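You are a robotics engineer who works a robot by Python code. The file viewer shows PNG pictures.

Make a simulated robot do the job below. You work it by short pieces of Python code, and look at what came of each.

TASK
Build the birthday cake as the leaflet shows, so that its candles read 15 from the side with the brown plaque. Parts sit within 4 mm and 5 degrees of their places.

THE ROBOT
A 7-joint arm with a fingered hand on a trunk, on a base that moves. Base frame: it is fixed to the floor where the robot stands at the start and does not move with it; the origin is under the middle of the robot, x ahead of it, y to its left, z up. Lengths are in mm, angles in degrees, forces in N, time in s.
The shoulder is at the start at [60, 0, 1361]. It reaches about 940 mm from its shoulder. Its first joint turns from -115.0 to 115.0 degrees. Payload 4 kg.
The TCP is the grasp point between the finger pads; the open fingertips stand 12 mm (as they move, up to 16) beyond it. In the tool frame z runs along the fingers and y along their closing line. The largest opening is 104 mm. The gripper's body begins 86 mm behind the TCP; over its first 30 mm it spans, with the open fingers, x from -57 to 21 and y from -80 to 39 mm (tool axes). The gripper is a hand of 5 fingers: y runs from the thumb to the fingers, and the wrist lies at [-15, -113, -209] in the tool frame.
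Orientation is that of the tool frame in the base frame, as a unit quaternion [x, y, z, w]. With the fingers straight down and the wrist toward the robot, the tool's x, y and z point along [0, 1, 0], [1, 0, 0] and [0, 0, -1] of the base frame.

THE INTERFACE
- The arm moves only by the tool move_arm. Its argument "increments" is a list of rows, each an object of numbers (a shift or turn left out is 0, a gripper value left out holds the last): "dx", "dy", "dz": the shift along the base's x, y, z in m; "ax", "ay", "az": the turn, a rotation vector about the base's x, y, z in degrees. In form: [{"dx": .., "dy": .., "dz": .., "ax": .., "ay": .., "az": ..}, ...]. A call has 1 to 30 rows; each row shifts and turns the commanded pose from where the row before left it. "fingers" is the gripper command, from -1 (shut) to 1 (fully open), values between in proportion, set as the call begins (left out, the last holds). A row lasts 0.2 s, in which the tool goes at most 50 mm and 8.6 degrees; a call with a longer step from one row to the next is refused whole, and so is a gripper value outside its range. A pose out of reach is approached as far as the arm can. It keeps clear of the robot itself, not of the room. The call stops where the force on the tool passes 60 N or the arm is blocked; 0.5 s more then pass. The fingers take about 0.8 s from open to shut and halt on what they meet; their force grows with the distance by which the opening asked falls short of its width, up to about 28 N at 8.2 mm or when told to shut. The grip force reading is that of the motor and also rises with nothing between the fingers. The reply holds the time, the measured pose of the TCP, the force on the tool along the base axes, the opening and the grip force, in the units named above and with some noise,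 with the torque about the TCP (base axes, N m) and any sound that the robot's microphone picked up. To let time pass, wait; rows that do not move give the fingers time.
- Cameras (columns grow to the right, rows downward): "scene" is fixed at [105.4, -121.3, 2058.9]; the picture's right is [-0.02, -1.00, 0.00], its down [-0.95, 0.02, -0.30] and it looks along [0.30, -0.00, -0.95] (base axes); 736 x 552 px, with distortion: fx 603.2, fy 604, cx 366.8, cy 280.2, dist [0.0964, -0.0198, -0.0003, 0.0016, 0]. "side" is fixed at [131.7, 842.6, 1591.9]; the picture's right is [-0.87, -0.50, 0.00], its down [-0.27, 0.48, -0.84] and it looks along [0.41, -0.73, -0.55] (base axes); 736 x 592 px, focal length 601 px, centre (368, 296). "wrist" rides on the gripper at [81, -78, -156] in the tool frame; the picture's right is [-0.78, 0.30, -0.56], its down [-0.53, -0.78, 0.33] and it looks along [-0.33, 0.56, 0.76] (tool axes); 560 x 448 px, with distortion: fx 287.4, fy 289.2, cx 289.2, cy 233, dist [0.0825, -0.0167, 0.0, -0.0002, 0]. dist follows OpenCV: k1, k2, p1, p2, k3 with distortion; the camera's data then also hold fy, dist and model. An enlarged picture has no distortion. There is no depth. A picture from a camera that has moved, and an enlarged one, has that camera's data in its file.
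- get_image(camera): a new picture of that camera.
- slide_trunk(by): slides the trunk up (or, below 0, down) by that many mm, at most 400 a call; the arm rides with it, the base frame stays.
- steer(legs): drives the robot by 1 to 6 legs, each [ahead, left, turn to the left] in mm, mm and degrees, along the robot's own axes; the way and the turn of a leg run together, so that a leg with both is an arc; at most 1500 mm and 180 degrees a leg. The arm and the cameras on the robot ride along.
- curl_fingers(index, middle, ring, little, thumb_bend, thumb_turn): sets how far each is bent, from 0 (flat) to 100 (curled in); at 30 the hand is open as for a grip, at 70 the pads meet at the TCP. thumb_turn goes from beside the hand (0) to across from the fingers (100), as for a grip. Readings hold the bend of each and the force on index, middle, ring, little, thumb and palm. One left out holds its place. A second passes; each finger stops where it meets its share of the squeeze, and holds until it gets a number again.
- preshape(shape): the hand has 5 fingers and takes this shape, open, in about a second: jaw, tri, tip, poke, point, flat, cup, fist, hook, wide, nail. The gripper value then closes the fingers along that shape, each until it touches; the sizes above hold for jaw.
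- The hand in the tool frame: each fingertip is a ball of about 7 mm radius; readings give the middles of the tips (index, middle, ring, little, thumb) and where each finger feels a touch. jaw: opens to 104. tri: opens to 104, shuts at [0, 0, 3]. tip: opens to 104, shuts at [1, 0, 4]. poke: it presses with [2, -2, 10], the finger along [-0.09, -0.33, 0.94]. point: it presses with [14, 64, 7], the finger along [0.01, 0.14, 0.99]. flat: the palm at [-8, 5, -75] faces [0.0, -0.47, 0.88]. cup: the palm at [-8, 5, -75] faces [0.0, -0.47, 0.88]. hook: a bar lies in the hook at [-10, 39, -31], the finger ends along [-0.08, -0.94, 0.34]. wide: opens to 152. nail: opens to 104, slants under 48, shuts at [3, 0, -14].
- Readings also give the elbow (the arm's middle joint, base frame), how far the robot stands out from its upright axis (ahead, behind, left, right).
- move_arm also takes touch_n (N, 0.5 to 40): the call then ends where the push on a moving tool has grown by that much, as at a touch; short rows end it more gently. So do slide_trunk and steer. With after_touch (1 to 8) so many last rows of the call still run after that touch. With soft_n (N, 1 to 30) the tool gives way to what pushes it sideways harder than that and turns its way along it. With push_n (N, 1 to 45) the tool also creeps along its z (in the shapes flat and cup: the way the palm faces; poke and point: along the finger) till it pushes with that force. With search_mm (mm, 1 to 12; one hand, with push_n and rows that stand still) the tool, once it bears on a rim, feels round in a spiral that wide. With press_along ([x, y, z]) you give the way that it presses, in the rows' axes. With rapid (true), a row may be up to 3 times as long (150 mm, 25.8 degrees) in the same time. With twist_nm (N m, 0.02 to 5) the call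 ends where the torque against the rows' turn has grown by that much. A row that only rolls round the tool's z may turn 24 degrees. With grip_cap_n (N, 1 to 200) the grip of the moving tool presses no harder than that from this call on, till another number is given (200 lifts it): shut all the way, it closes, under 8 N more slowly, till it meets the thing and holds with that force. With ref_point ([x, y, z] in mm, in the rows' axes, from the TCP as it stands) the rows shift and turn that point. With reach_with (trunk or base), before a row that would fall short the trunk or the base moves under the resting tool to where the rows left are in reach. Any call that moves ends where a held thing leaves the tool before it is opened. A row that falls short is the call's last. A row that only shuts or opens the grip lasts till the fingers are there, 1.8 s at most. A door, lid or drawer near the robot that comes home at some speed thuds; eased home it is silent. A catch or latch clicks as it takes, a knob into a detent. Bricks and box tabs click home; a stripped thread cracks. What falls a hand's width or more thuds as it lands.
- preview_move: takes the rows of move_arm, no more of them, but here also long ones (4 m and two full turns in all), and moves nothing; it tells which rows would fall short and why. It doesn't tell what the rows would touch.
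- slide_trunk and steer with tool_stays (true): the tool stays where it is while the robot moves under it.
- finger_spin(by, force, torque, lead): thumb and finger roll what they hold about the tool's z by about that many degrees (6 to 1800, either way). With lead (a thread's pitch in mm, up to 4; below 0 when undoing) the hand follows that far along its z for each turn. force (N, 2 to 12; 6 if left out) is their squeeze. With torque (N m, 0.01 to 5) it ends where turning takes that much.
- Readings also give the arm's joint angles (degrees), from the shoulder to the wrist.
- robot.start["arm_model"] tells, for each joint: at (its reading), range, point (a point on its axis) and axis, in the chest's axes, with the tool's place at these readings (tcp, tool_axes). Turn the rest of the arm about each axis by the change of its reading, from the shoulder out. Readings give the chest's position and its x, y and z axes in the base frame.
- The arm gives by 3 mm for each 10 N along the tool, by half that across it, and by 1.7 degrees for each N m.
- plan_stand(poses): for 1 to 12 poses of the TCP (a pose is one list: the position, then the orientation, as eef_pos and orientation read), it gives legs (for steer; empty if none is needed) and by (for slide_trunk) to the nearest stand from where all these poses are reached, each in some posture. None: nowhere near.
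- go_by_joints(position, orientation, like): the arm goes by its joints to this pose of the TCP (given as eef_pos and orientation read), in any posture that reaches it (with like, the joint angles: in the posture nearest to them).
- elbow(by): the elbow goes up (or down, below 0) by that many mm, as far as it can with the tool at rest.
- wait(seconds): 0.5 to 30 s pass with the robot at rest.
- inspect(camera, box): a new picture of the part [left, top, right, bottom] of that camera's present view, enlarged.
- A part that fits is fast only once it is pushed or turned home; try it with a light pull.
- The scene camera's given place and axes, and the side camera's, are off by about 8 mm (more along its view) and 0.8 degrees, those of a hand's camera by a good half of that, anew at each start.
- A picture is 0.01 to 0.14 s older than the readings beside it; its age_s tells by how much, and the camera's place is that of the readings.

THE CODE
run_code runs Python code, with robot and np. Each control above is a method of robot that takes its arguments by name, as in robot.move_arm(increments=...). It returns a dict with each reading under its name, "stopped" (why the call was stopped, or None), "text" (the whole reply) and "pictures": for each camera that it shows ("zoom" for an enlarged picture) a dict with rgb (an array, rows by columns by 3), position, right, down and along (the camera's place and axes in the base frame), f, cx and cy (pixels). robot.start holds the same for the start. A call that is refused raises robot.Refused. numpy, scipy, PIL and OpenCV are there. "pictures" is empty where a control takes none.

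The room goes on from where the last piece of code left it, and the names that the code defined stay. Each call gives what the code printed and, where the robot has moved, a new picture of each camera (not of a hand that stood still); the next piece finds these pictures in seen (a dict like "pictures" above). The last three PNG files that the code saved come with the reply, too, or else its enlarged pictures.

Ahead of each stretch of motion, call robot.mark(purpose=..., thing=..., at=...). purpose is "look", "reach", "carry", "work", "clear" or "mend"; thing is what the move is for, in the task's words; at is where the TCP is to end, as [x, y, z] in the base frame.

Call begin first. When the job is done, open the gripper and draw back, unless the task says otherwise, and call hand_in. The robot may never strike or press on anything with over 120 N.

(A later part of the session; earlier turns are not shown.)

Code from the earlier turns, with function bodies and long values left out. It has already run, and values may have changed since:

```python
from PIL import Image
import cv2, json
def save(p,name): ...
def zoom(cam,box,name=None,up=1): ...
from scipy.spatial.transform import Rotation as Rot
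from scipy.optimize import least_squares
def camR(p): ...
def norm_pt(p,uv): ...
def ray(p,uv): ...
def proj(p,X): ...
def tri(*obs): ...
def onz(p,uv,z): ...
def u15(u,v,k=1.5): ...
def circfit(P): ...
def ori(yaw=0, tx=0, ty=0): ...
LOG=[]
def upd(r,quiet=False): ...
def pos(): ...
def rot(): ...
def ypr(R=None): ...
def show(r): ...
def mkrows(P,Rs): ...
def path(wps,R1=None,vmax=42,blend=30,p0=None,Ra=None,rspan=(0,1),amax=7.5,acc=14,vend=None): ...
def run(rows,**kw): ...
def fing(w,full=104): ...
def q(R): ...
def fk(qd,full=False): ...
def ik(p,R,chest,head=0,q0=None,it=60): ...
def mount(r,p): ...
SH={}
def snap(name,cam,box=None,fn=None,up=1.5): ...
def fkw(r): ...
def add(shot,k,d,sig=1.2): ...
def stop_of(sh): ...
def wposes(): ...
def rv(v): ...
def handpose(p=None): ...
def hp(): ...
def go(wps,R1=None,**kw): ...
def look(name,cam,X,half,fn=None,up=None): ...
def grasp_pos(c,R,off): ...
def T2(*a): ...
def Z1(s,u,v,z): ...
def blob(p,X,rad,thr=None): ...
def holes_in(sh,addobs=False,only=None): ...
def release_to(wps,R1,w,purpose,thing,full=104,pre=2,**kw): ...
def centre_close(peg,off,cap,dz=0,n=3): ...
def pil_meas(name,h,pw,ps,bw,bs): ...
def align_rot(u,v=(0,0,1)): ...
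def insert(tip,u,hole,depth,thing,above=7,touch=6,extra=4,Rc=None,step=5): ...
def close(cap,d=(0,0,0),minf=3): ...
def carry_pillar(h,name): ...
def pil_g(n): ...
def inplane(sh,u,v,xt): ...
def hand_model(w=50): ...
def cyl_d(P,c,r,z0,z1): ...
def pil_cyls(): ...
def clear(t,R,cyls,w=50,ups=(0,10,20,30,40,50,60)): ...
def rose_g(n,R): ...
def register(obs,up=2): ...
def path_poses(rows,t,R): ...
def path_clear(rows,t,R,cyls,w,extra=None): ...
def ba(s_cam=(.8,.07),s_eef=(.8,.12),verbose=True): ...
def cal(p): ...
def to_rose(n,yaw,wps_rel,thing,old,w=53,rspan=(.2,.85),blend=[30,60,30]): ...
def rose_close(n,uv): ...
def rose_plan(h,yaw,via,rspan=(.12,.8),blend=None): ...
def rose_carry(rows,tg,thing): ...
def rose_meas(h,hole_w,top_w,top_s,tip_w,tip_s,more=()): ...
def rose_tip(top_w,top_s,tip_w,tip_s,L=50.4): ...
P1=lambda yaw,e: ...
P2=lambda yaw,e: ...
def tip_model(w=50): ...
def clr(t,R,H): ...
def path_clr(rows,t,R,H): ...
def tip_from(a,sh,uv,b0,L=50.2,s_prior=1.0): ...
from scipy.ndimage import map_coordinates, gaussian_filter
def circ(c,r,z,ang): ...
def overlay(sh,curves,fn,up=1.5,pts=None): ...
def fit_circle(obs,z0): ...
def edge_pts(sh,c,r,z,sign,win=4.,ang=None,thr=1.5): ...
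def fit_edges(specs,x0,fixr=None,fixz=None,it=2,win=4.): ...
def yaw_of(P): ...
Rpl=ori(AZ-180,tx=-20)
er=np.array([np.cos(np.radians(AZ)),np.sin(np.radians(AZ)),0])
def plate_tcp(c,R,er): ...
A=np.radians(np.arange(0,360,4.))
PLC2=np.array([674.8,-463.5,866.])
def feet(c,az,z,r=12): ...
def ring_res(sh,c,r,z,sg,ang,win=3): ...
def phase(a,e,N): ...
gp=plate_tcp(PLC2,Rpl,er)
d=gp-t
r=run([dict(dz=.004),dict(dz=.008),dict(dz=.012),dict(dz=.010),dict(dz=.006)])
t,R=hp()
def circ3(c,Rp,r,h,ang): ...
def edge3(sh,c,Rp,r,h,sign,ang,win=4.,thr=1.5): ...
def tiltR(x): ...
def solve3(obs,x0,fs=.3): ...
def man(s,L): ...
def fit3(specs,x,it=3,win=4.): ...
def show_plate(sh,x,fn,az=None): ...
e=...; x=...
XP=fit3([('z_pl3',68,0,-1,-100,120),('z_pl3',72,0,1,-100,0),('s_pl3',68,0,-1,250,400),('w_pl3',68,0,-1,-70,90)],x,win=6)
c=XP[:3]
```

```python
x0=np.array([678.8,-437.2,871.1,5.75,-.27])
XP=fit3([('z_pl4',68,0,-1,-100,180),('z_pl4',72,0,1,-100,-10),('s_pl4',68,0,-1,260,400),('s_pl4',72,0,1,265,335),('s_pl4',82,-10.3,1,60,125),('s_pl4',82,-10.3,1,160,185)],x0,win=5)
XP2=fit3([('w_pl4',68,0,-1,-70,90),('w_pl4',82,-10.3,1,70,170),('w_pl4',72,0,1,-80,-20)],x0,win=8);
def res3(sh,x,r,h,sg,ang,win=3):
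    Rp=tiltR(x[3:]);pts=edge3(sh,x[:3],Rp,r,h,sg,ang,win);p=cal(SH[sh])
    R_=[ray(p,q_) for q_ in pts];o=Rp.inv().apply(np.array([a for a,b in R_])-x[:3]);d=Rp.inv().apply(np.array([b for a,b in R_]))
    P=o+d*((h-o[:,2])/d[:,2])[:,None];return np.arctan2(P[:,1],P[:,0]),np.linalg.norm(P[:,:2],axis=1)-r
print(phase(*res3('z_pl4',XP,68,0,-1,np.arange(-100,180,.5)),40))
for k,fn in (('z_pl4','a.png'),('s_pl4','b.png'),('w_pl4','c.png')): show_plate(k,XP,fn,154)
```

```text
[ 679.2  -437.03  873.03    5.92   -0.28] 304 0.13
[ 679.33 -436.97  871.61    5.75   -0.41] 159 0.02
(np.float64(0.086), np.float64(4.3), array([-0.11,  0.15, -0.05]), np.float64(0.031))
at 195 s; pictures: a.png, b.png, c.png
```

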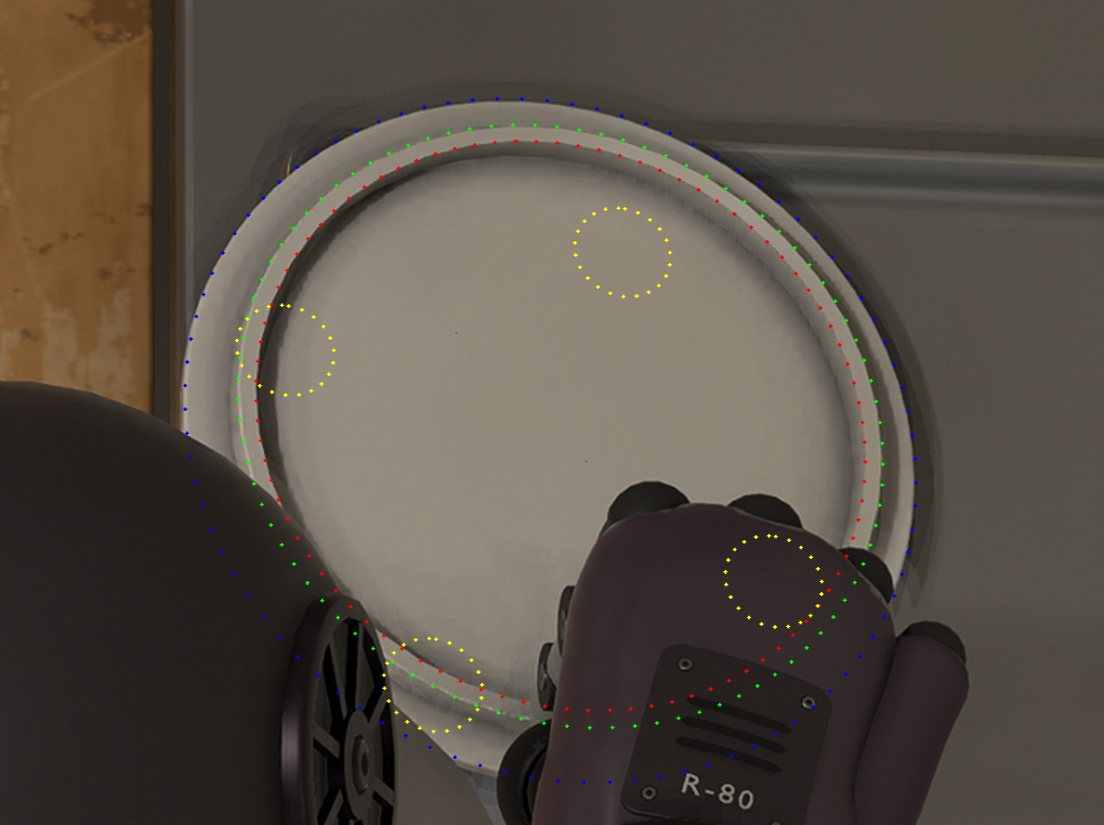

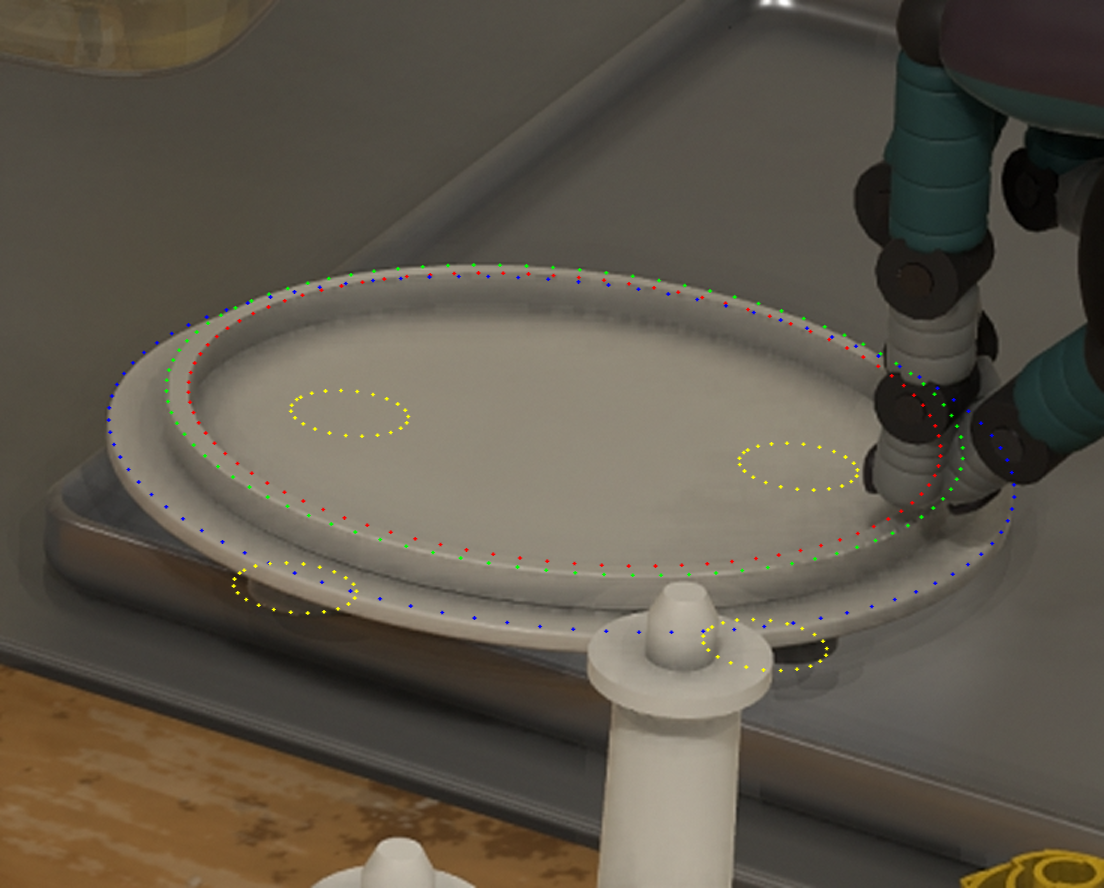

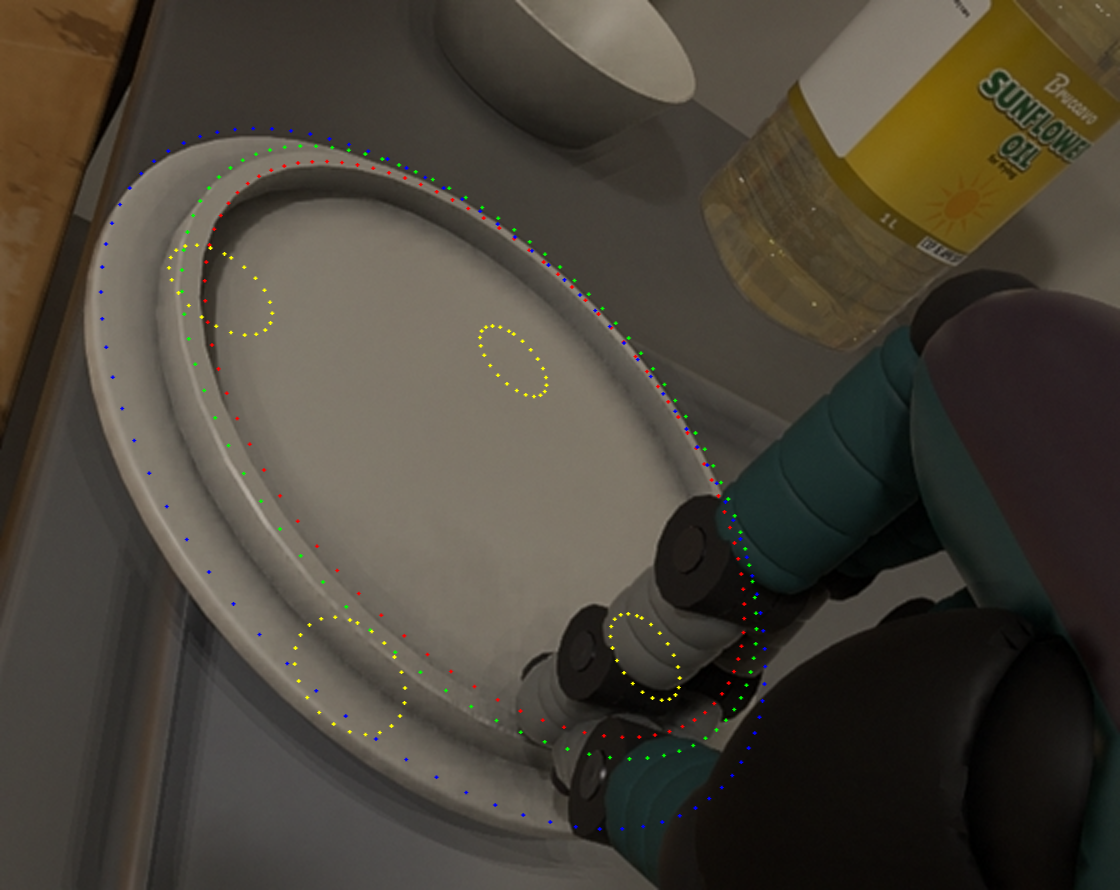

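```python
XP=np.array([679.25,-437.0,872.6,5.85,-.3]);RP=tiltR(XP[3:]);nP=RP.apply([0,0,1])
Rw=RP*ori(15)
t,R=handpose()
hv=XP[:3]+nP*24
rows=path([t+[8,0,22],hv],Rw,p0=t,Ra=R,blend=[25],vmax=28)
print(robot.preview_move(increments=rows)['text'])
robot.mark(purpose='mend',thing='plate',at=list(map(float,hv)))
r=run(rows)
r=upd(robot.preshape(shape='wide'));print(r['fingertips'],r['bend'])
t,R=hp()
look('s_pl5','side',XP[:3]+[0,0,25],125,'a.png')
snap('w_pl5','wrist',None)
```

```text
every row is in reach
fingertips at the last pose, as now bent (base frame): [[677.0, -431.0, 894.0], [680.0, -448.0, 893.0], [680.0, -472.0, 957.0], [683.0, -484.0, 961.0], [675.0, -440.0, 895.0]]
t 197.4 pos [679.8, -441.0, 896.5] rpy [ 5.83 -1.74 14.73] F [0.7, 0.3, -0.2] T [0.01, 0.0, 0.0] w 0.0 gf 20.2 ff [0.1, 0.2, 0.1, 0.0, 0.1, 0.0] STOP None
    ["joints allow a turn about the tool's z of: [40.0, -50.0]"]
t 198.3 pos [680.0, -441.2, 896.2] rpy [ 5.64 -1.88 14.88] F [0.1, -0.2, 0.5] T [0.01, -0.03, -0.03] w 143.6 gf 0.0 ff [0.1, 0.0, 0.0, 0.0, 0.0, 0.0] STOP None
[[8.1, 78.1, -11.1], [-10.4, 77.5, -10.7], [-29.8, 73.7, -11.0], [-45.3, 64.6, -26.1], [0.1, -78.9, -10.4]] [18.0, 19.0, 20.0, 20.0, 0.0, 100.0]
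   hand by camera [ 680.1  -439.97  896.85] [ 5.65 -1.88 14.77] minus eef [0.1  1.23 0.65]
at 198 s; pictures: scene, wrist, side, a.png
```

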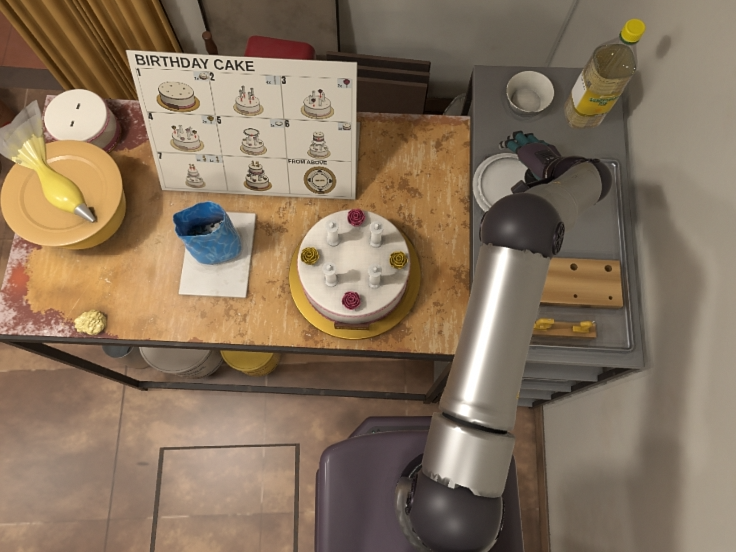

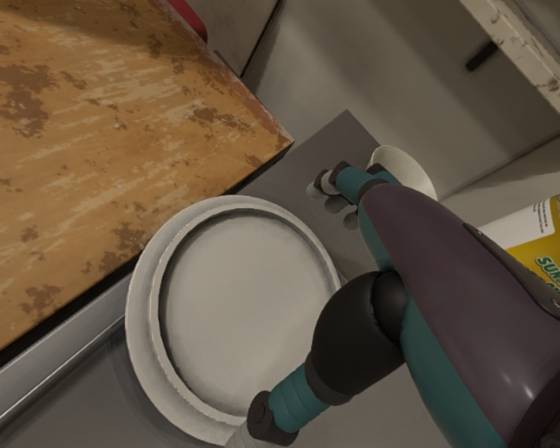

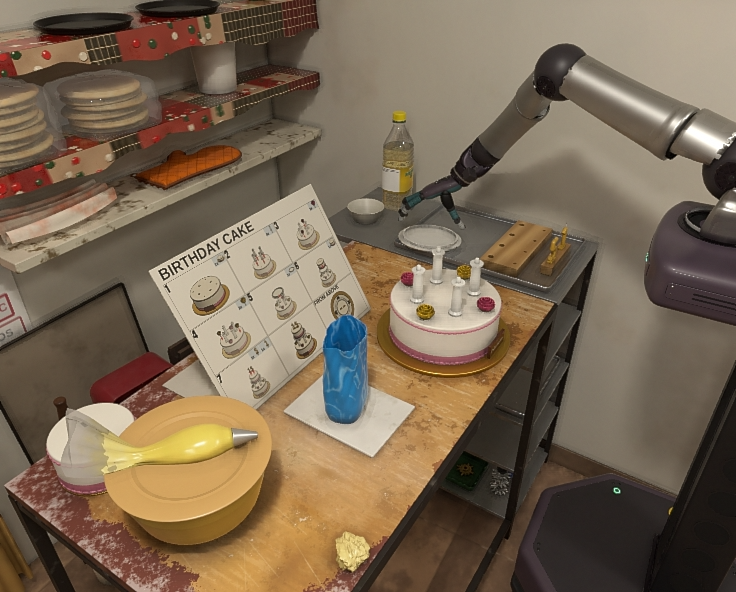

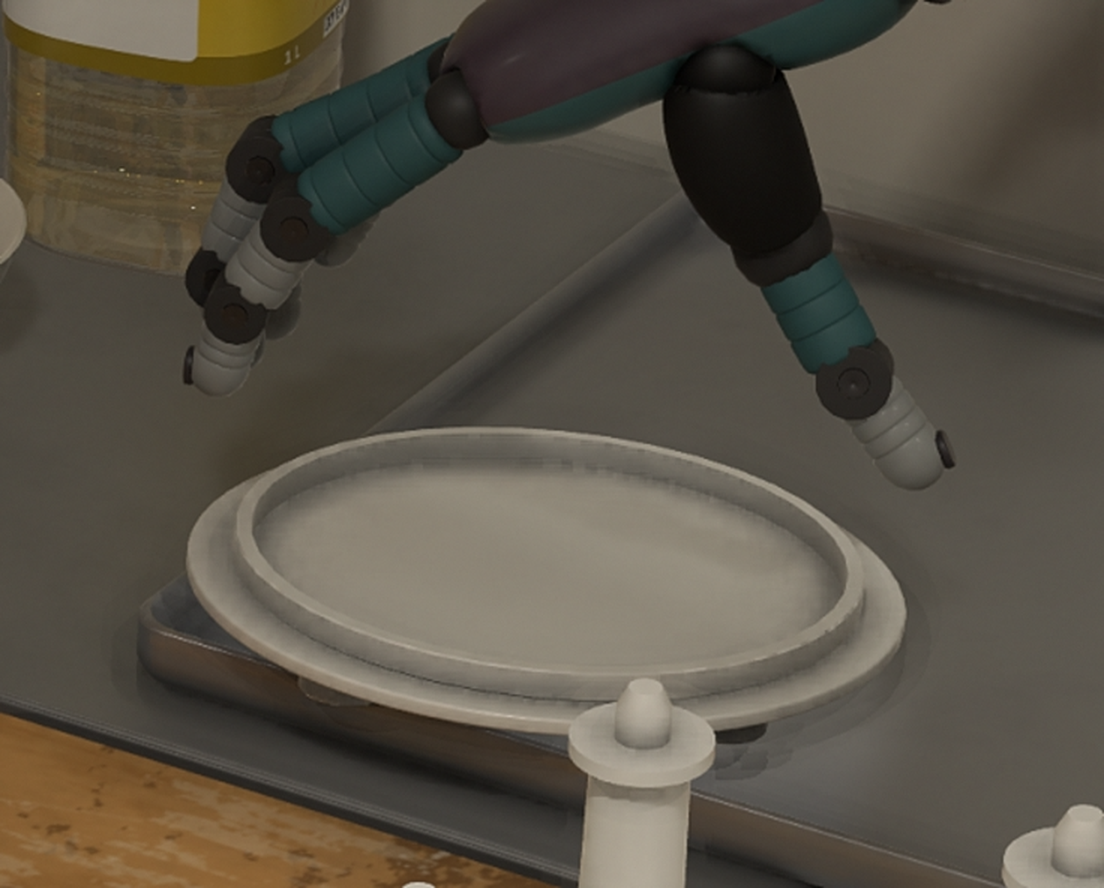

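```python
def in_tool(x,t,R): return R.inv().apply(x[:3]-t),R.inv().apply(tiltR(x[3:]).apply([0,0,1]))
snap('w_pl5','wrist',[110,180,390,448],'c.png',2)
xw=fit3([('w_pl5',68,0,-1,-20,140),('w_pl5',82,-6.3,1,10,150)],XP.copy(),win=8)
t,R=handpose(SH['w_pl5']);print(in_tool(xw,t,R))
Rw=RP*ori(15)
gw=XP[:3]-Rw.apply([-3.5,-.3,-10.0]);print(gw)
robot.mark(purpose='mend',thing='plate',at=list(map(float,gw)))
r=go([gw+nP*6.5],Rw,vmax=12,acc=6,vend=4,fingers=1)
t,R=hp();print(r['fingertips'],r['bend'])
look('s_pl6','side',XP[:3]+[0,0,10],110,'a.png')
snap('w_pl6','wrist',[110,160,390,448],'c.png',2)
for f in r['fingertips']:
    X=RP.inv().apply(t+R.apply(f)-XP[:3]);print(np.hypot(*X[:2]).round(1),X[2].round(1))
```

```text
[ 678.63 -437.33  876.66    5.33    1.12] 150 0.1
(array([ 0.93, -1.43, 20.36]), array([ 0.  ,  0.03, -1.  ]))
[ 678.69 -432.54  863.  ]
t 199.8 pos [676.5, -433.1, 869.3] rpy [ 5.64 -1.88 14.88] F [-0.3, 0.5, 0.5] T [0.01, 0.03, -0.01] w 151.8 gf 0.0 ff [0.0, 0.1, 0.0, 0.1, 0.0, 0.0] STOP None
    ["joints allow a turn about the tool's z of: [40.0, -50.0]"]
   hand by camera [ 677.57 -432.79  869.49] [ 5.66 -1.85 14.87] minus eef [1.07 0.31 0.19]
[[5.7, 82.2, -15.0], [-11.4, 82.7, -12.0], [-28.1, 83.1, -17.3], [-46.0, 78.0, -38.4], [0.0, -84.2, -15.0]] [14.0, 16.0, 13.0, 0.0, 0.0, 100.0]
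82.1 11.6
82.4 8.5
85.9 13.8
87.9 34.9
85.0 11.4
at 200 s; pictures: scene, wrist, side, a.png, c.png
```

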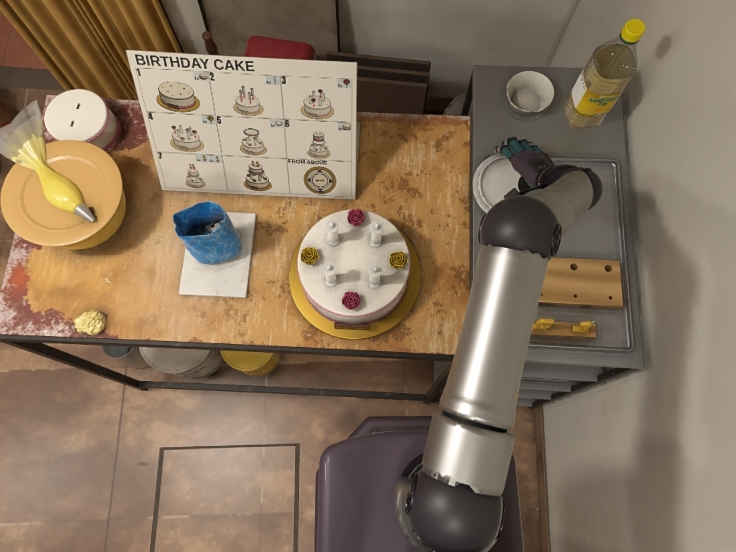

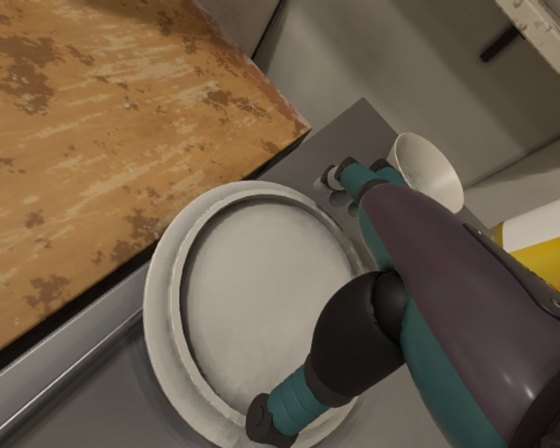

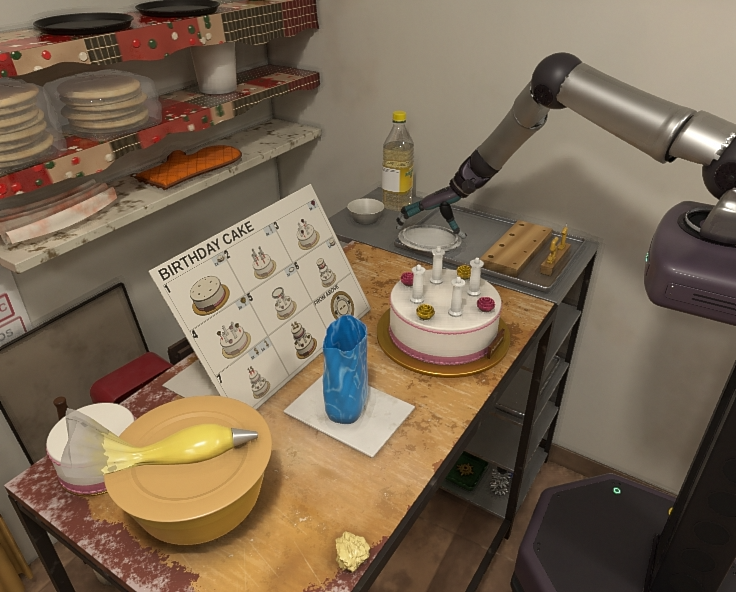

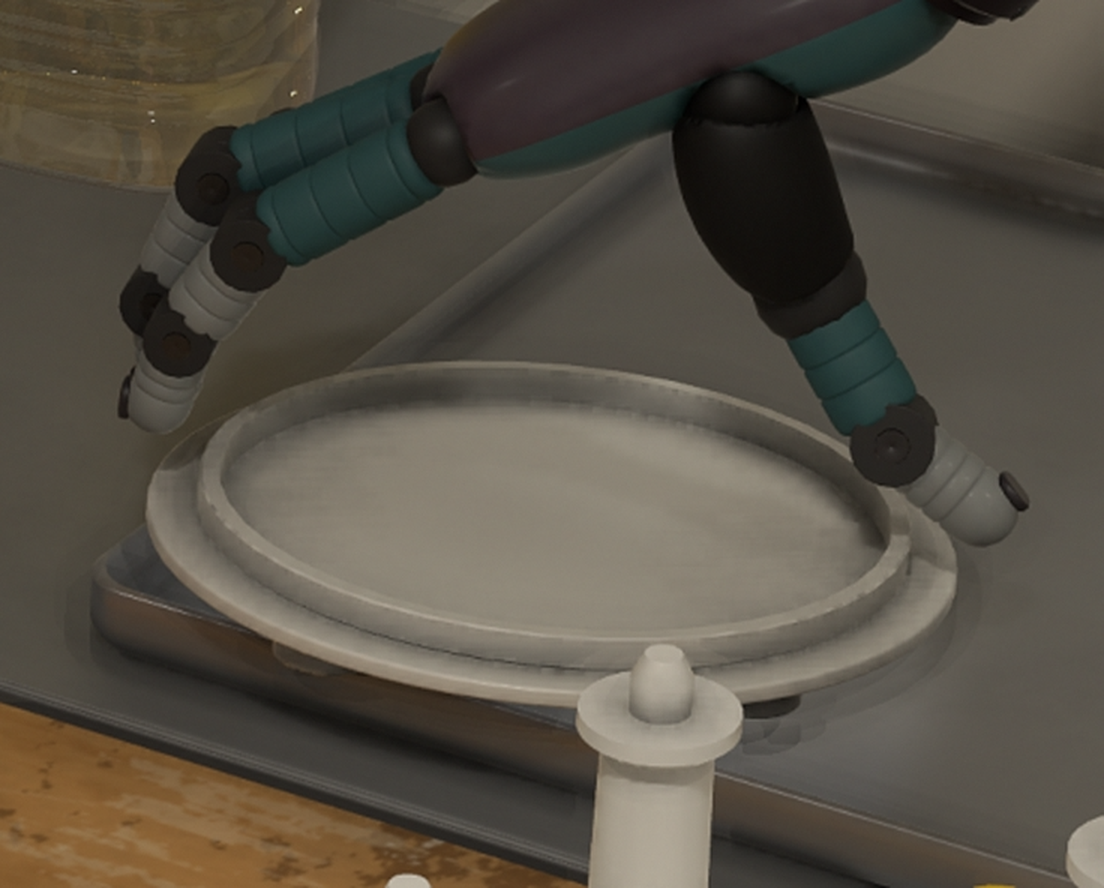

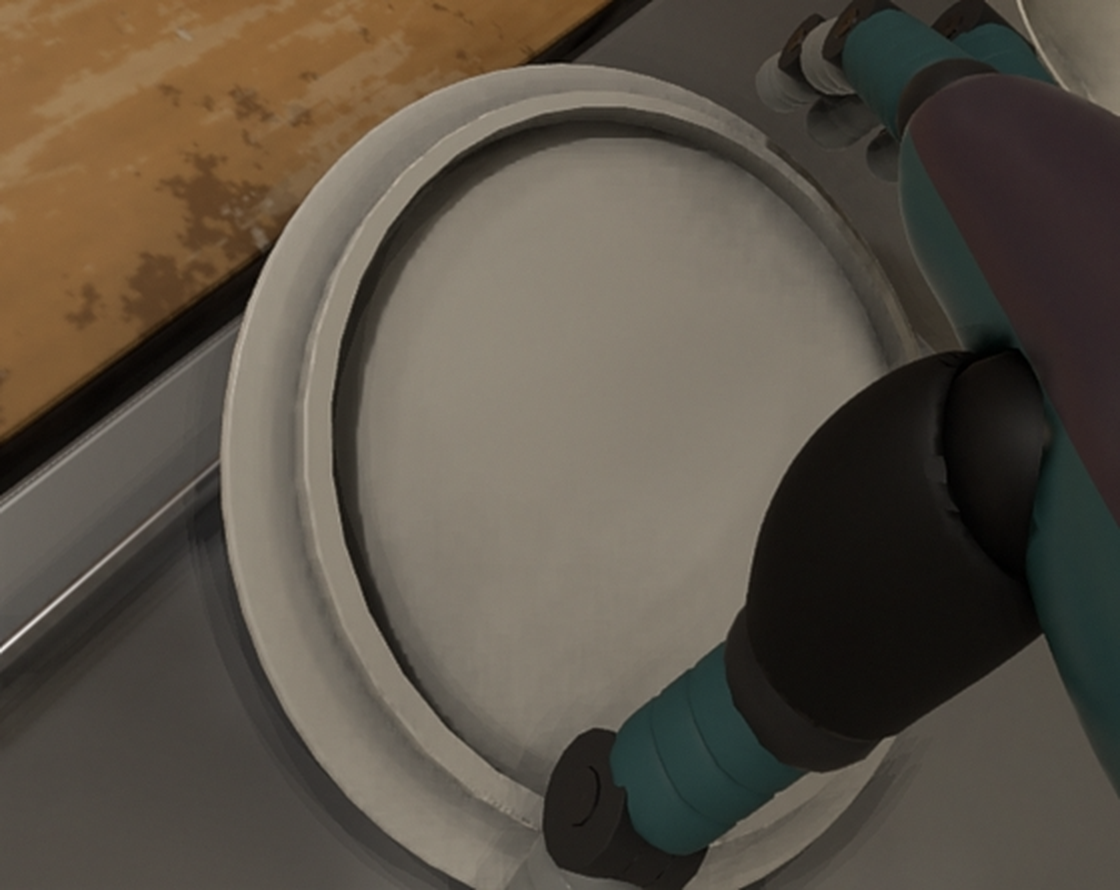

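```python
xw=fit3([('w_pl6',68,0,-1,-10,140),('w_pl6',82,-6.3,1,30,150),('w_pl6',72,0,1,30,140)],XP.copy(),win=10)
xw=fit3([('w_pl6',68,0,-1,-10,140),('w_pl6',82,-6.3,1,30,150),('w_pl6',72,0,1,30,140)],xw,win=4)
t,R=handpose(SH['w_pl6']);print(in_tool(xw,t,R),in_tool(XP,t,R))
show_plate('w_pl6',xw,'a.png');show_plate('w_pl6',XP,'b.png')
for L in LOG:
    if 'touch' in L and L.get('gripper_force',0)>3:
        print(L['time'],L['gripper_width'],L['gripper_force'],L['finger forces'],L['touch'],[L['fingertips'][i] for i in (0,1,4)])
        
```

```text
[ 677.69 -436.52  877.04    4.67    1.24] 183 0.1
[ 677.71 -436.51  877.      4.69    1.24] 183 0.09
(array([-2.87, -0.58, -7.85]), array([ 0.01,  0.03, -1.  ])) (array([-4.17,  0.64, -3.52]), array([ 0.,  0., -1.]))
14.8 6.6 11.2 [9.4, 12.5, 0.0, 0.0, 15.0, 0.1] [[5.3, 0.9, 4.2], [-4.4, 4.3, 7.4], None, None, [-0.3, -16.7, -4.1]] [[8.7, 4.1, 3.5], [-7.8, 7.5, 4.0], [-0.1, -19.4, 3.2]]
19.8 7.7 11.2 [5.6, 8.0, 0.0, 0.1, 10.9, 0.0] [[5.7, 0.9, 2.9], [-6.3, 2.3, 4.1], None, None, [0.1, -15.4, 0.7]] [[8.7, 4.1, 3.5], [-8.7, 6.9, 3.9], [1.2, -18.2, 3.7]]
24.1 7.0 15.7 [9.5, 13.0, 0.0, 0.1, 15.0, 0.0] [[4.0, 1.8, 2.2], [-7.3, 2.6, 4.7], None, None, [-1.4, -15.0, 1.6]] [[8.0, 2.9, 4.3], [-8.4, 6.5, 2.8], [-0.3, -18.5, 3.1]]
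25.4 6.0 16.1 [8.0, 13.2, 0.0, 0.1, 17.6, 0.1] [[3.9, -0.1, 3.6], [-5.8, 2.0, 4.4], None, None, [-0.9, -15.8, 0.8]] [[8.1, 1.7, 3.6], [-6.9, 6.4, 2.7], [0.0, -19.8, 3.2]]
27.4 7.6 13.7 [5.8, 8.3, 0.0, 0.1, 11.9, 0.1] [[4.4, 0.2, 2.8], [-9.3, 2.7, 4.5], None, None, [-2.0, -14.7, 2.0]] [[7.3, 2.6, 3.9], [-11.3, 5.8, 4.4], [-0.5, -19.3, 1.7]]
28.4 6.6 15.9 [9.4, 14.9, 0.1, 0.0, 15.2, 0.0] [[5.1, -0.7, 3.0], [-6.1, 3.1, 3.7], None, None, [-2.0, -14.8, 1.9]] [[8.2, 2.0, 3.1], [-7.8, 7.1, 3.5], [-1.2, -18.8, 2.9]]
37.2 7.6 14.1 [6.4, 9.2, 0.0, 0.0, 12.6, 0.0] [[5.7, 3.5, 1.6], [-5.9, 8.5, 3.4], None, None, [-0.5, -9.7, 3.4]] [[7.8, 5.6, 4.2], [-8.2, 12.9, 4.7], [0.7, -14.9, 3.3]]
42.4 6.9 13.7 [6.7, 10.4, 0.1, 0.1, 12.6, 0.0] [[5.2, 3.2, 3.0], [-5.0, 6.8, 2.7], None, None, [-0.9, -9.7, 2.9]] [[8.9, 3.5, 4.4], [-8.2, 10.9, 4.0], [0.7, -14.9, 3.3]]
46.9 8.0 13.9 [7.4, 11.9, 0.0, 0.0, 13.7, 0.1] [[5.5, 2.9, 2.7], [-5.5, 7.2, 2.6], None, None, [-0.8, -10.5, 2.0]] [[8.3, 4.4, 4.0], [-8.2, 11.0, 2.8], [1.5, -14.7, 3.0]]
55.4 11.2 9.8 [3.7, 3.8, 0.0, 0.0, 6.7, 0.0] [[6.5, 5.7, 3.0], [-5.9, 7.7, 4.4], None, None, [0.1, -10.0, 1.1]] [[8.7, 9.8, 3.8], [-9.0, 10.5, 3.9], [0.6, -15.4, 3.4]]
59.1 9.9 11.5 [4.1, 6.3, 0.0, 0.0, 9.7, 0.0] [[5.8, 5.7, 3.2], [-7.0, 6.8, 4.2], None, None, [-0.9, -8.2, 2.2]] [[8.7, 9.8, 3.8], [-9.0, 10.5, 3.9], [-0.2, -13.3, 3.0]]
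63.2 9.3 13.9 [7.3, 9.1, 0.0, 0.0, 13.4, 0.1] [[4.4, 6.6, 2.8], [-6.7, 7.0, 3.5], None, None, [-1.2, -9.2, 2.7]] [[7.9, 8.3, 4.1], [-9.0, 10.5, 3.9], [-0.2, -13.3, 3.0]]
71.2 11.3 10.0 [4.4, 5.5, 0.0, 0.0, 8.9, 0.1] [[4.5, 6.0, 3.0], [-6.8, 7.7, 4.3], None, None, [-1.0, -9.4, 0.5]] [[9.1, 9.4, 3.7], [-9.1, 12.1, 4.4], [0.3, -13.6, 3.5]]
75.2 9.9 14.0 [7.0, 9.8, 0.1, 0.1, 12.2, 0.1] [[4.7, 5.8, 2.1], [-7.2, 7.9, 3.6], None, None, [-1.0, -8.3, 2.1]] [[8.6, 8.1, 3.9], [-9.1, 12.1, 4.4], [-1.6, -14.5, 1.4]]
79.4 9.9 14.2 [6.3, 8.9, 0.0, 0.1, 12.9, 0.0] [[5.1, 5.5, 1.4], [-6.9, 8.0, 3.2], None, None, [-0.9, -9.2, 1.8]] [[8.6, 8.1, 3.9], [-9.7, 11.6, 3.5], [-0.3, -14.4, 2.7]]
88.7 27.6 6.4 [2.2, 4.2, 0.0, 0.0, 6.3, 0.1] [[7.3, 13.8, 2.3], [-8.8, 14.4, 3.1], None, None, [-1.1, -18.2, 2.3]] [[9.4, 19.4, 3.8], [-9.5, 18.8, 3.6], [-0.3, -22.9, 3.1]]
90.0 27.6 6.8 [2.1, 4.3, 0.0, 0.1, 6.3, 0.0] [[7.3, 13.5, 3.0], [-8.9, 13.7, 2.9], None, None, [-1.1, -17.7, 2.0]] [[9.4, 19.4, 3.8], [-9.5, 18.8, 3.6], [-0.3, -22.9, 3.1]]
93.8 26.9 9.6 [3.0, 5.7, 0.0, 0.1, 8.4, 0.0] [[7.1, 13.5, 2.8], [-7.3, 14.8, 2.8], None, None, [-1.1, -17.5, 2.3]] [[8.2, 18.7, 3.4], [-7.8, 19.0, 3.6], [-0.3, -22.9, 3.1]]
97.0 27.0 9.1 [2.9, 6.0, 0.0, 0.0, 8.7, 0.0] [[7.1, 14.4, 3.2], [-7.3, 13.4, 3.2], None, None, [-1.0, -17.0, 2.4]] [[8.8, 18.2, 4.1], [-8.6, 18.3, 4.3], [-0.3, -22.9, 3.1]]
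105.5 25.1 6.8 [2.0, 4.2, 0.0, 0.0, 6.5, 0.0] [[7.0, 14.9, 2.2], [-7.7, 14.5, 4.1], None, None, [-1.2, -15.9, 2.7]] [[9.0, 19.1, 4.5], [-8.8, 20.5, 4.7], [0.4, -22.8, 2.8]]
110.5 24.5 6.3 [2.0, 4.4, 0.0, 0.0, 6.1, 0.0] [[5.9, 13.9, 2.5], [-8.2, 15.9, 4.3], None, None, [-2.5, -16.9, 3.3]] [[8.1, 18.3, 3.6], [-8.8, 20.5, 4.7], [-0.8, -22.1, 2.6]]
113.7 26.1 9.1 [3.1, 5.9, 0.1, 0.0, 8.2, 0.0] [[5.8, 13.6, 3.4], [-7.5, 15.1, 3.3], None, None, [-1.2, -17.0, 2.3]] [[9.0, 18.1, 3.6], [-8.7, 19.8, 4.3], [-0.8, -22.1, 2.6]]
121.8 29.8 6.7 [2.2, 3.4, 0.1, 0.0, 5.4, 0.1] [[6.1, 15.6, 3.3], [-7.3, 15.6, 2.4], None, None, [0.9, -15.5, 1.6]] [[8.9, 19.6, 4.5], [-8.6, 20.5, 3.7], [2.1, -22.0, 3.3]]
126.8 27.4 6.3 [1.9, 3.6, 0.0, 0.0, 5.0, 0.0] [[6.4, 15.8, 2.9], [-7.8, 17.0, 3.3], None, None, [-0.8, -16.0, 2.0]] [[8.9, 19.6, 4.5], [-10.6, 21.0, 3.8], [1.4, -21.0, 3.4]]
143.2 29.0 10.0 [9.6, 0.1, 0.1, 0.1, 9.7, 0.0] [[0.6, 15.0, 4.2], None, None, None, [-0.1, -18.1, 3.1]] [[-0.1, 19.5, 4.4], [-7.9, -3.6, -50.2], [0.2, -22.8, 2.4]]
145.1 28.9 10.2 [9.8, 0.0, 0.1, 0.1, 10.0, 0.1] [[1.3, 15.4, 4.6], None, None, None, [1.3, -18.9, 3.2]] [[-0.1, 19.5, 4.4], [-8.9, -1.7, -58.2], [0.2, -22.8, 2.4]]
153.5 28.1 9.7 [9.9, 0.1, 0.1, 0.0, 9.9, 0.1] [[1.1, 14.7, 4.0], None, None, None, [0.2, -17.2, 2.9]] [[-0.1, 19.5, 4.4], [-8.9, -1.7, -58.2], [0.2, -22.8, 2.4]]
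155.2 28.1 9.8 [9.9, 0.0, 0.1, 0.0, 9.9, 0.0] [[0.6, 15.1, 3.6], None, None, None, [0.5, -16.0, 2.8]] [[-0.1, 19.5, 4.4], [-8.9, -1.7, -58.2], [0.2, -22.8, 2.4]]
156.7 25.6 9.8 [9.2, 0.0, 0.0, 0.1, 9.3, 0.0] [[-0.2, 16.2, 4.0], None, None, None, [1.7, -17.2, 3.2]] [[0.0, 20.2, 3.8], [-8.9, -1.7, -58.2], [1.3, -22.1, 2.6]]
158.4 25.7 9.8 [9.3, 0.0, 0.0, 0.0, 9.2, 0.1] [[0.4, 16.5, 4.0], None, None, None, [1.3, -16.8, 3.0]] [[0.0, 20.2, 3.8], [-8.9, -1.7, -58.2], [0.0, -22.5, 3.0]]
159.2 25.5 10.3 [9.2, 0.0, 0.1, 0.0, 9.2, 0.1] [[0.5, 15.6, 3.6], None, None, None, [1.0, -17.2, 2.8]] [[0.0, 20.2, 3.8], [-8.9, -1.7, -58.2], [0.0, -22.5, 3.0]]
170.8 24.8 7.5 [3.3, 4.2, 0.0, 0.1, 7.2, 0.0] [[6.7, 14.3, 3.4], [-6.6, 14.7, 3.5], None, None, [0.5, -16.4, 1.9]] [[8.7, 18.8, 4.2], [-9.4, 20.2, 4.0], [-0.6, -22.8, 3.2]]
177.1 25.8 11.1 [5.0, 5.1, 0.1, 0.0, 9.9, 0.0] [[7.0, 14.2, 3.3], [-6.7, 15.1, 2.7], None, None, [0.3, -17.3, 1.8]] [[9.5, 18.3, 3.8], [-8.7, 18.8, 3.1], [-0.2, -22.3, 2.5]]
178.1 25.8 11.2 [4.9, 5.0, 0.1, 0.0, 9.9, 0.1] [[7.9, 14.0, 2.6], [-7.2, 14.8, 3.1], None, None, [0.6, -17.6, 2.7]] [[9.5, 18.3, 3.8], [-8.7, 18.8, 3.1], [-0.2, -22.3, 2.5]]
179.5 25.8 10.8 [4.6, 5.8, 0.1, 0.0, 10.2, 0.0] [[6.4, 13.6, 2.7], [-7.5, 15.8, 2.8], None, None, [-1.5, -16.6, 2.3]] [[9.5, 18.3, 3.8], [-8.7, 18.8, 3.1], [-1.7, -22.7, 3.1]]
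181.6 26.0 11.0 [5.1, 5.6, 0.1, 0.0, 10.4, 0.0] [[6.9, 13.9, 3.6], [-7.4, 14.9, 3.5], None, None, [-0.8, -16.4, 1.9]] [[9.5, 18.3, 3.8], [-8.7, 18.8, 3.1], [0.0, -21.3, 3.1]]
194.0 0.0 19.5 [10.6, 0.0, 0.0, 0.1, 12.9, 0.0] [[10.0, -1.4, 4.4], None, None, None, [1.8, -3.4, 5.5]] [[10.6, 2.0, 4.8], [-10.0, 0.4, 0.8], [1.6, -4.1, 0.0]]
at 200 s; pictures: a.png, b.png
```

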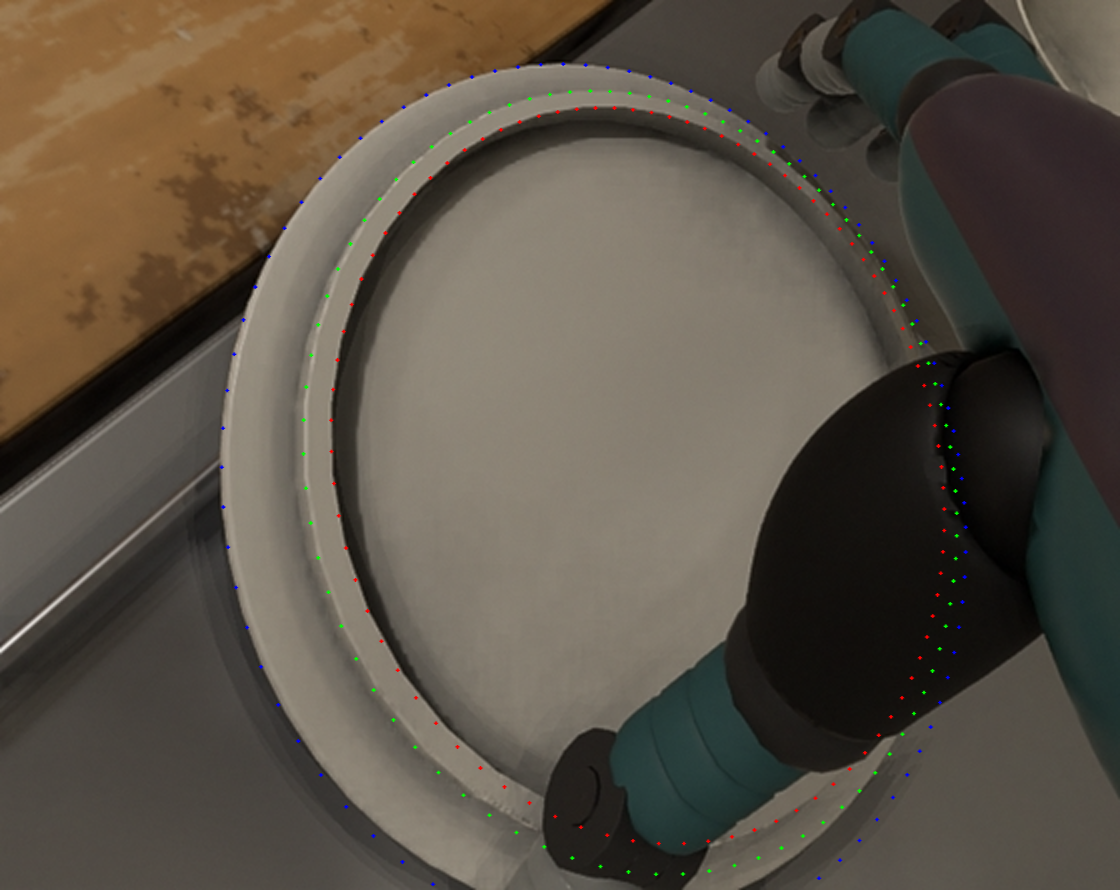

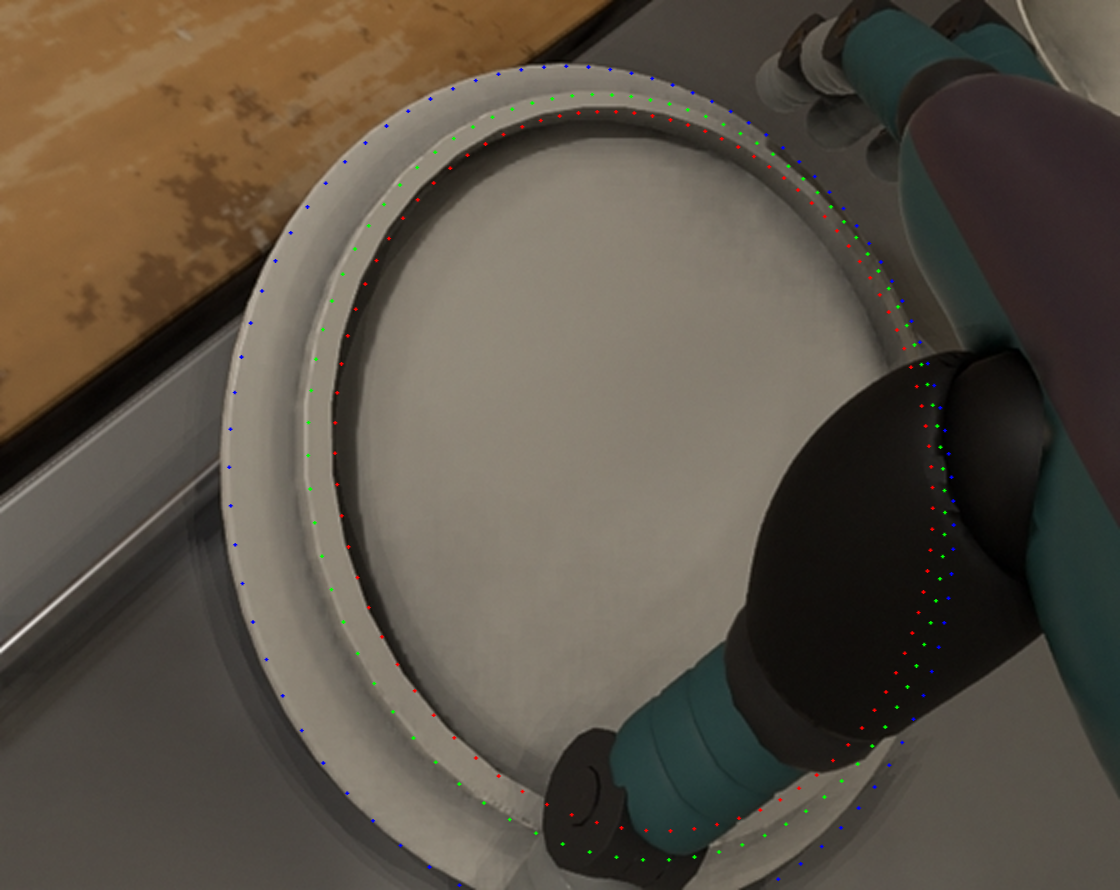

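```python
gw=XP[:3]-Rw.apply([-3.5,-.3,-11.7])
d=gw-t;print(d)
r=run([dict(dx=d[0]*.7/1000,dy=d[1]*.7/1000,dz=d[2]*.55/1000),dict(dx=d[0]*.3/1000,dy=d[1]*.3/1000,dz=d[2]*.45/1000)])
print(r['fingertips'])
r=run([{}]*6,fingers=fing(135,152),grip_cap_n=7)
print(r['fingertips'],r['bend'])
t,R=hp()
look('s_pl7','side',XP[:3]+[0,0,10],110,'a.png')
snap('w_pl7','wrist',[110,160,390,448],'c.png',2)
show_plate('s_pl7',XP,'a.png')
```

```text
[ 1.12  0.43 -8.18]
t 200.5 pos [678.8, -432.8, 860.3] rpy [ 5.64 -1.88 14.88] F [-0.5, 0.3, 0.9] T [0.01, -0.04, -0.02] w 151.8 gf 0.0 ff [0.0, 0.1, 0.0, 0.0, 0.0, 0.0] STOP None
    ["joints allow a turn about the tool's z of: [40.0, -50.0]"]
[[5.7, 82.2, -15.0], [-11.4, 82.7, -12.0], [-28.1, 83.1, -17.3], [-46.0, 78.0, -38.4], [0.0, -84.2, -15.0]]
t 202.2 pos [680.4, -434.2, 862.1] rpy [ 5.63 -2.04 14.71] F [-0.8, 0.0, 4.1] T [0.0, 0.01, -0.01] w 144.3 gf 5.1 ff [2.1, 0.9, 1.5, 0.0, 4.2, 0.0] STOP None
    ['mean force: [-0.57, -0.21, 2.93]', 'touch: [[5.9, 71.5, -10.8], [-9.8, 77.9, -3.8], [-27.2, 74.4, -3.5], -, [0.4, -71.6, -10.8]]', "joints allow a turn about the tool's z of: [40.0, -50.0]"]
[[6.3, 76.7, -10.2], [-11.1, 78.2, -9.0], [-26.5, 73.4, -8.4], [-43.5, 70.1, -27.8], [-0.2, -80.6, -12.7]] [19.0, 19.0, 20.0, 14.0, 0.0, 100.0]
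   hand by camera [ 678.84 -432.95  862.54] [ 5.51 -1.98 14.9 ] minus eef [-1.56  1.25  0.44]
at 202 s; pictures: scene, wrist, side, c.png, a.png
```

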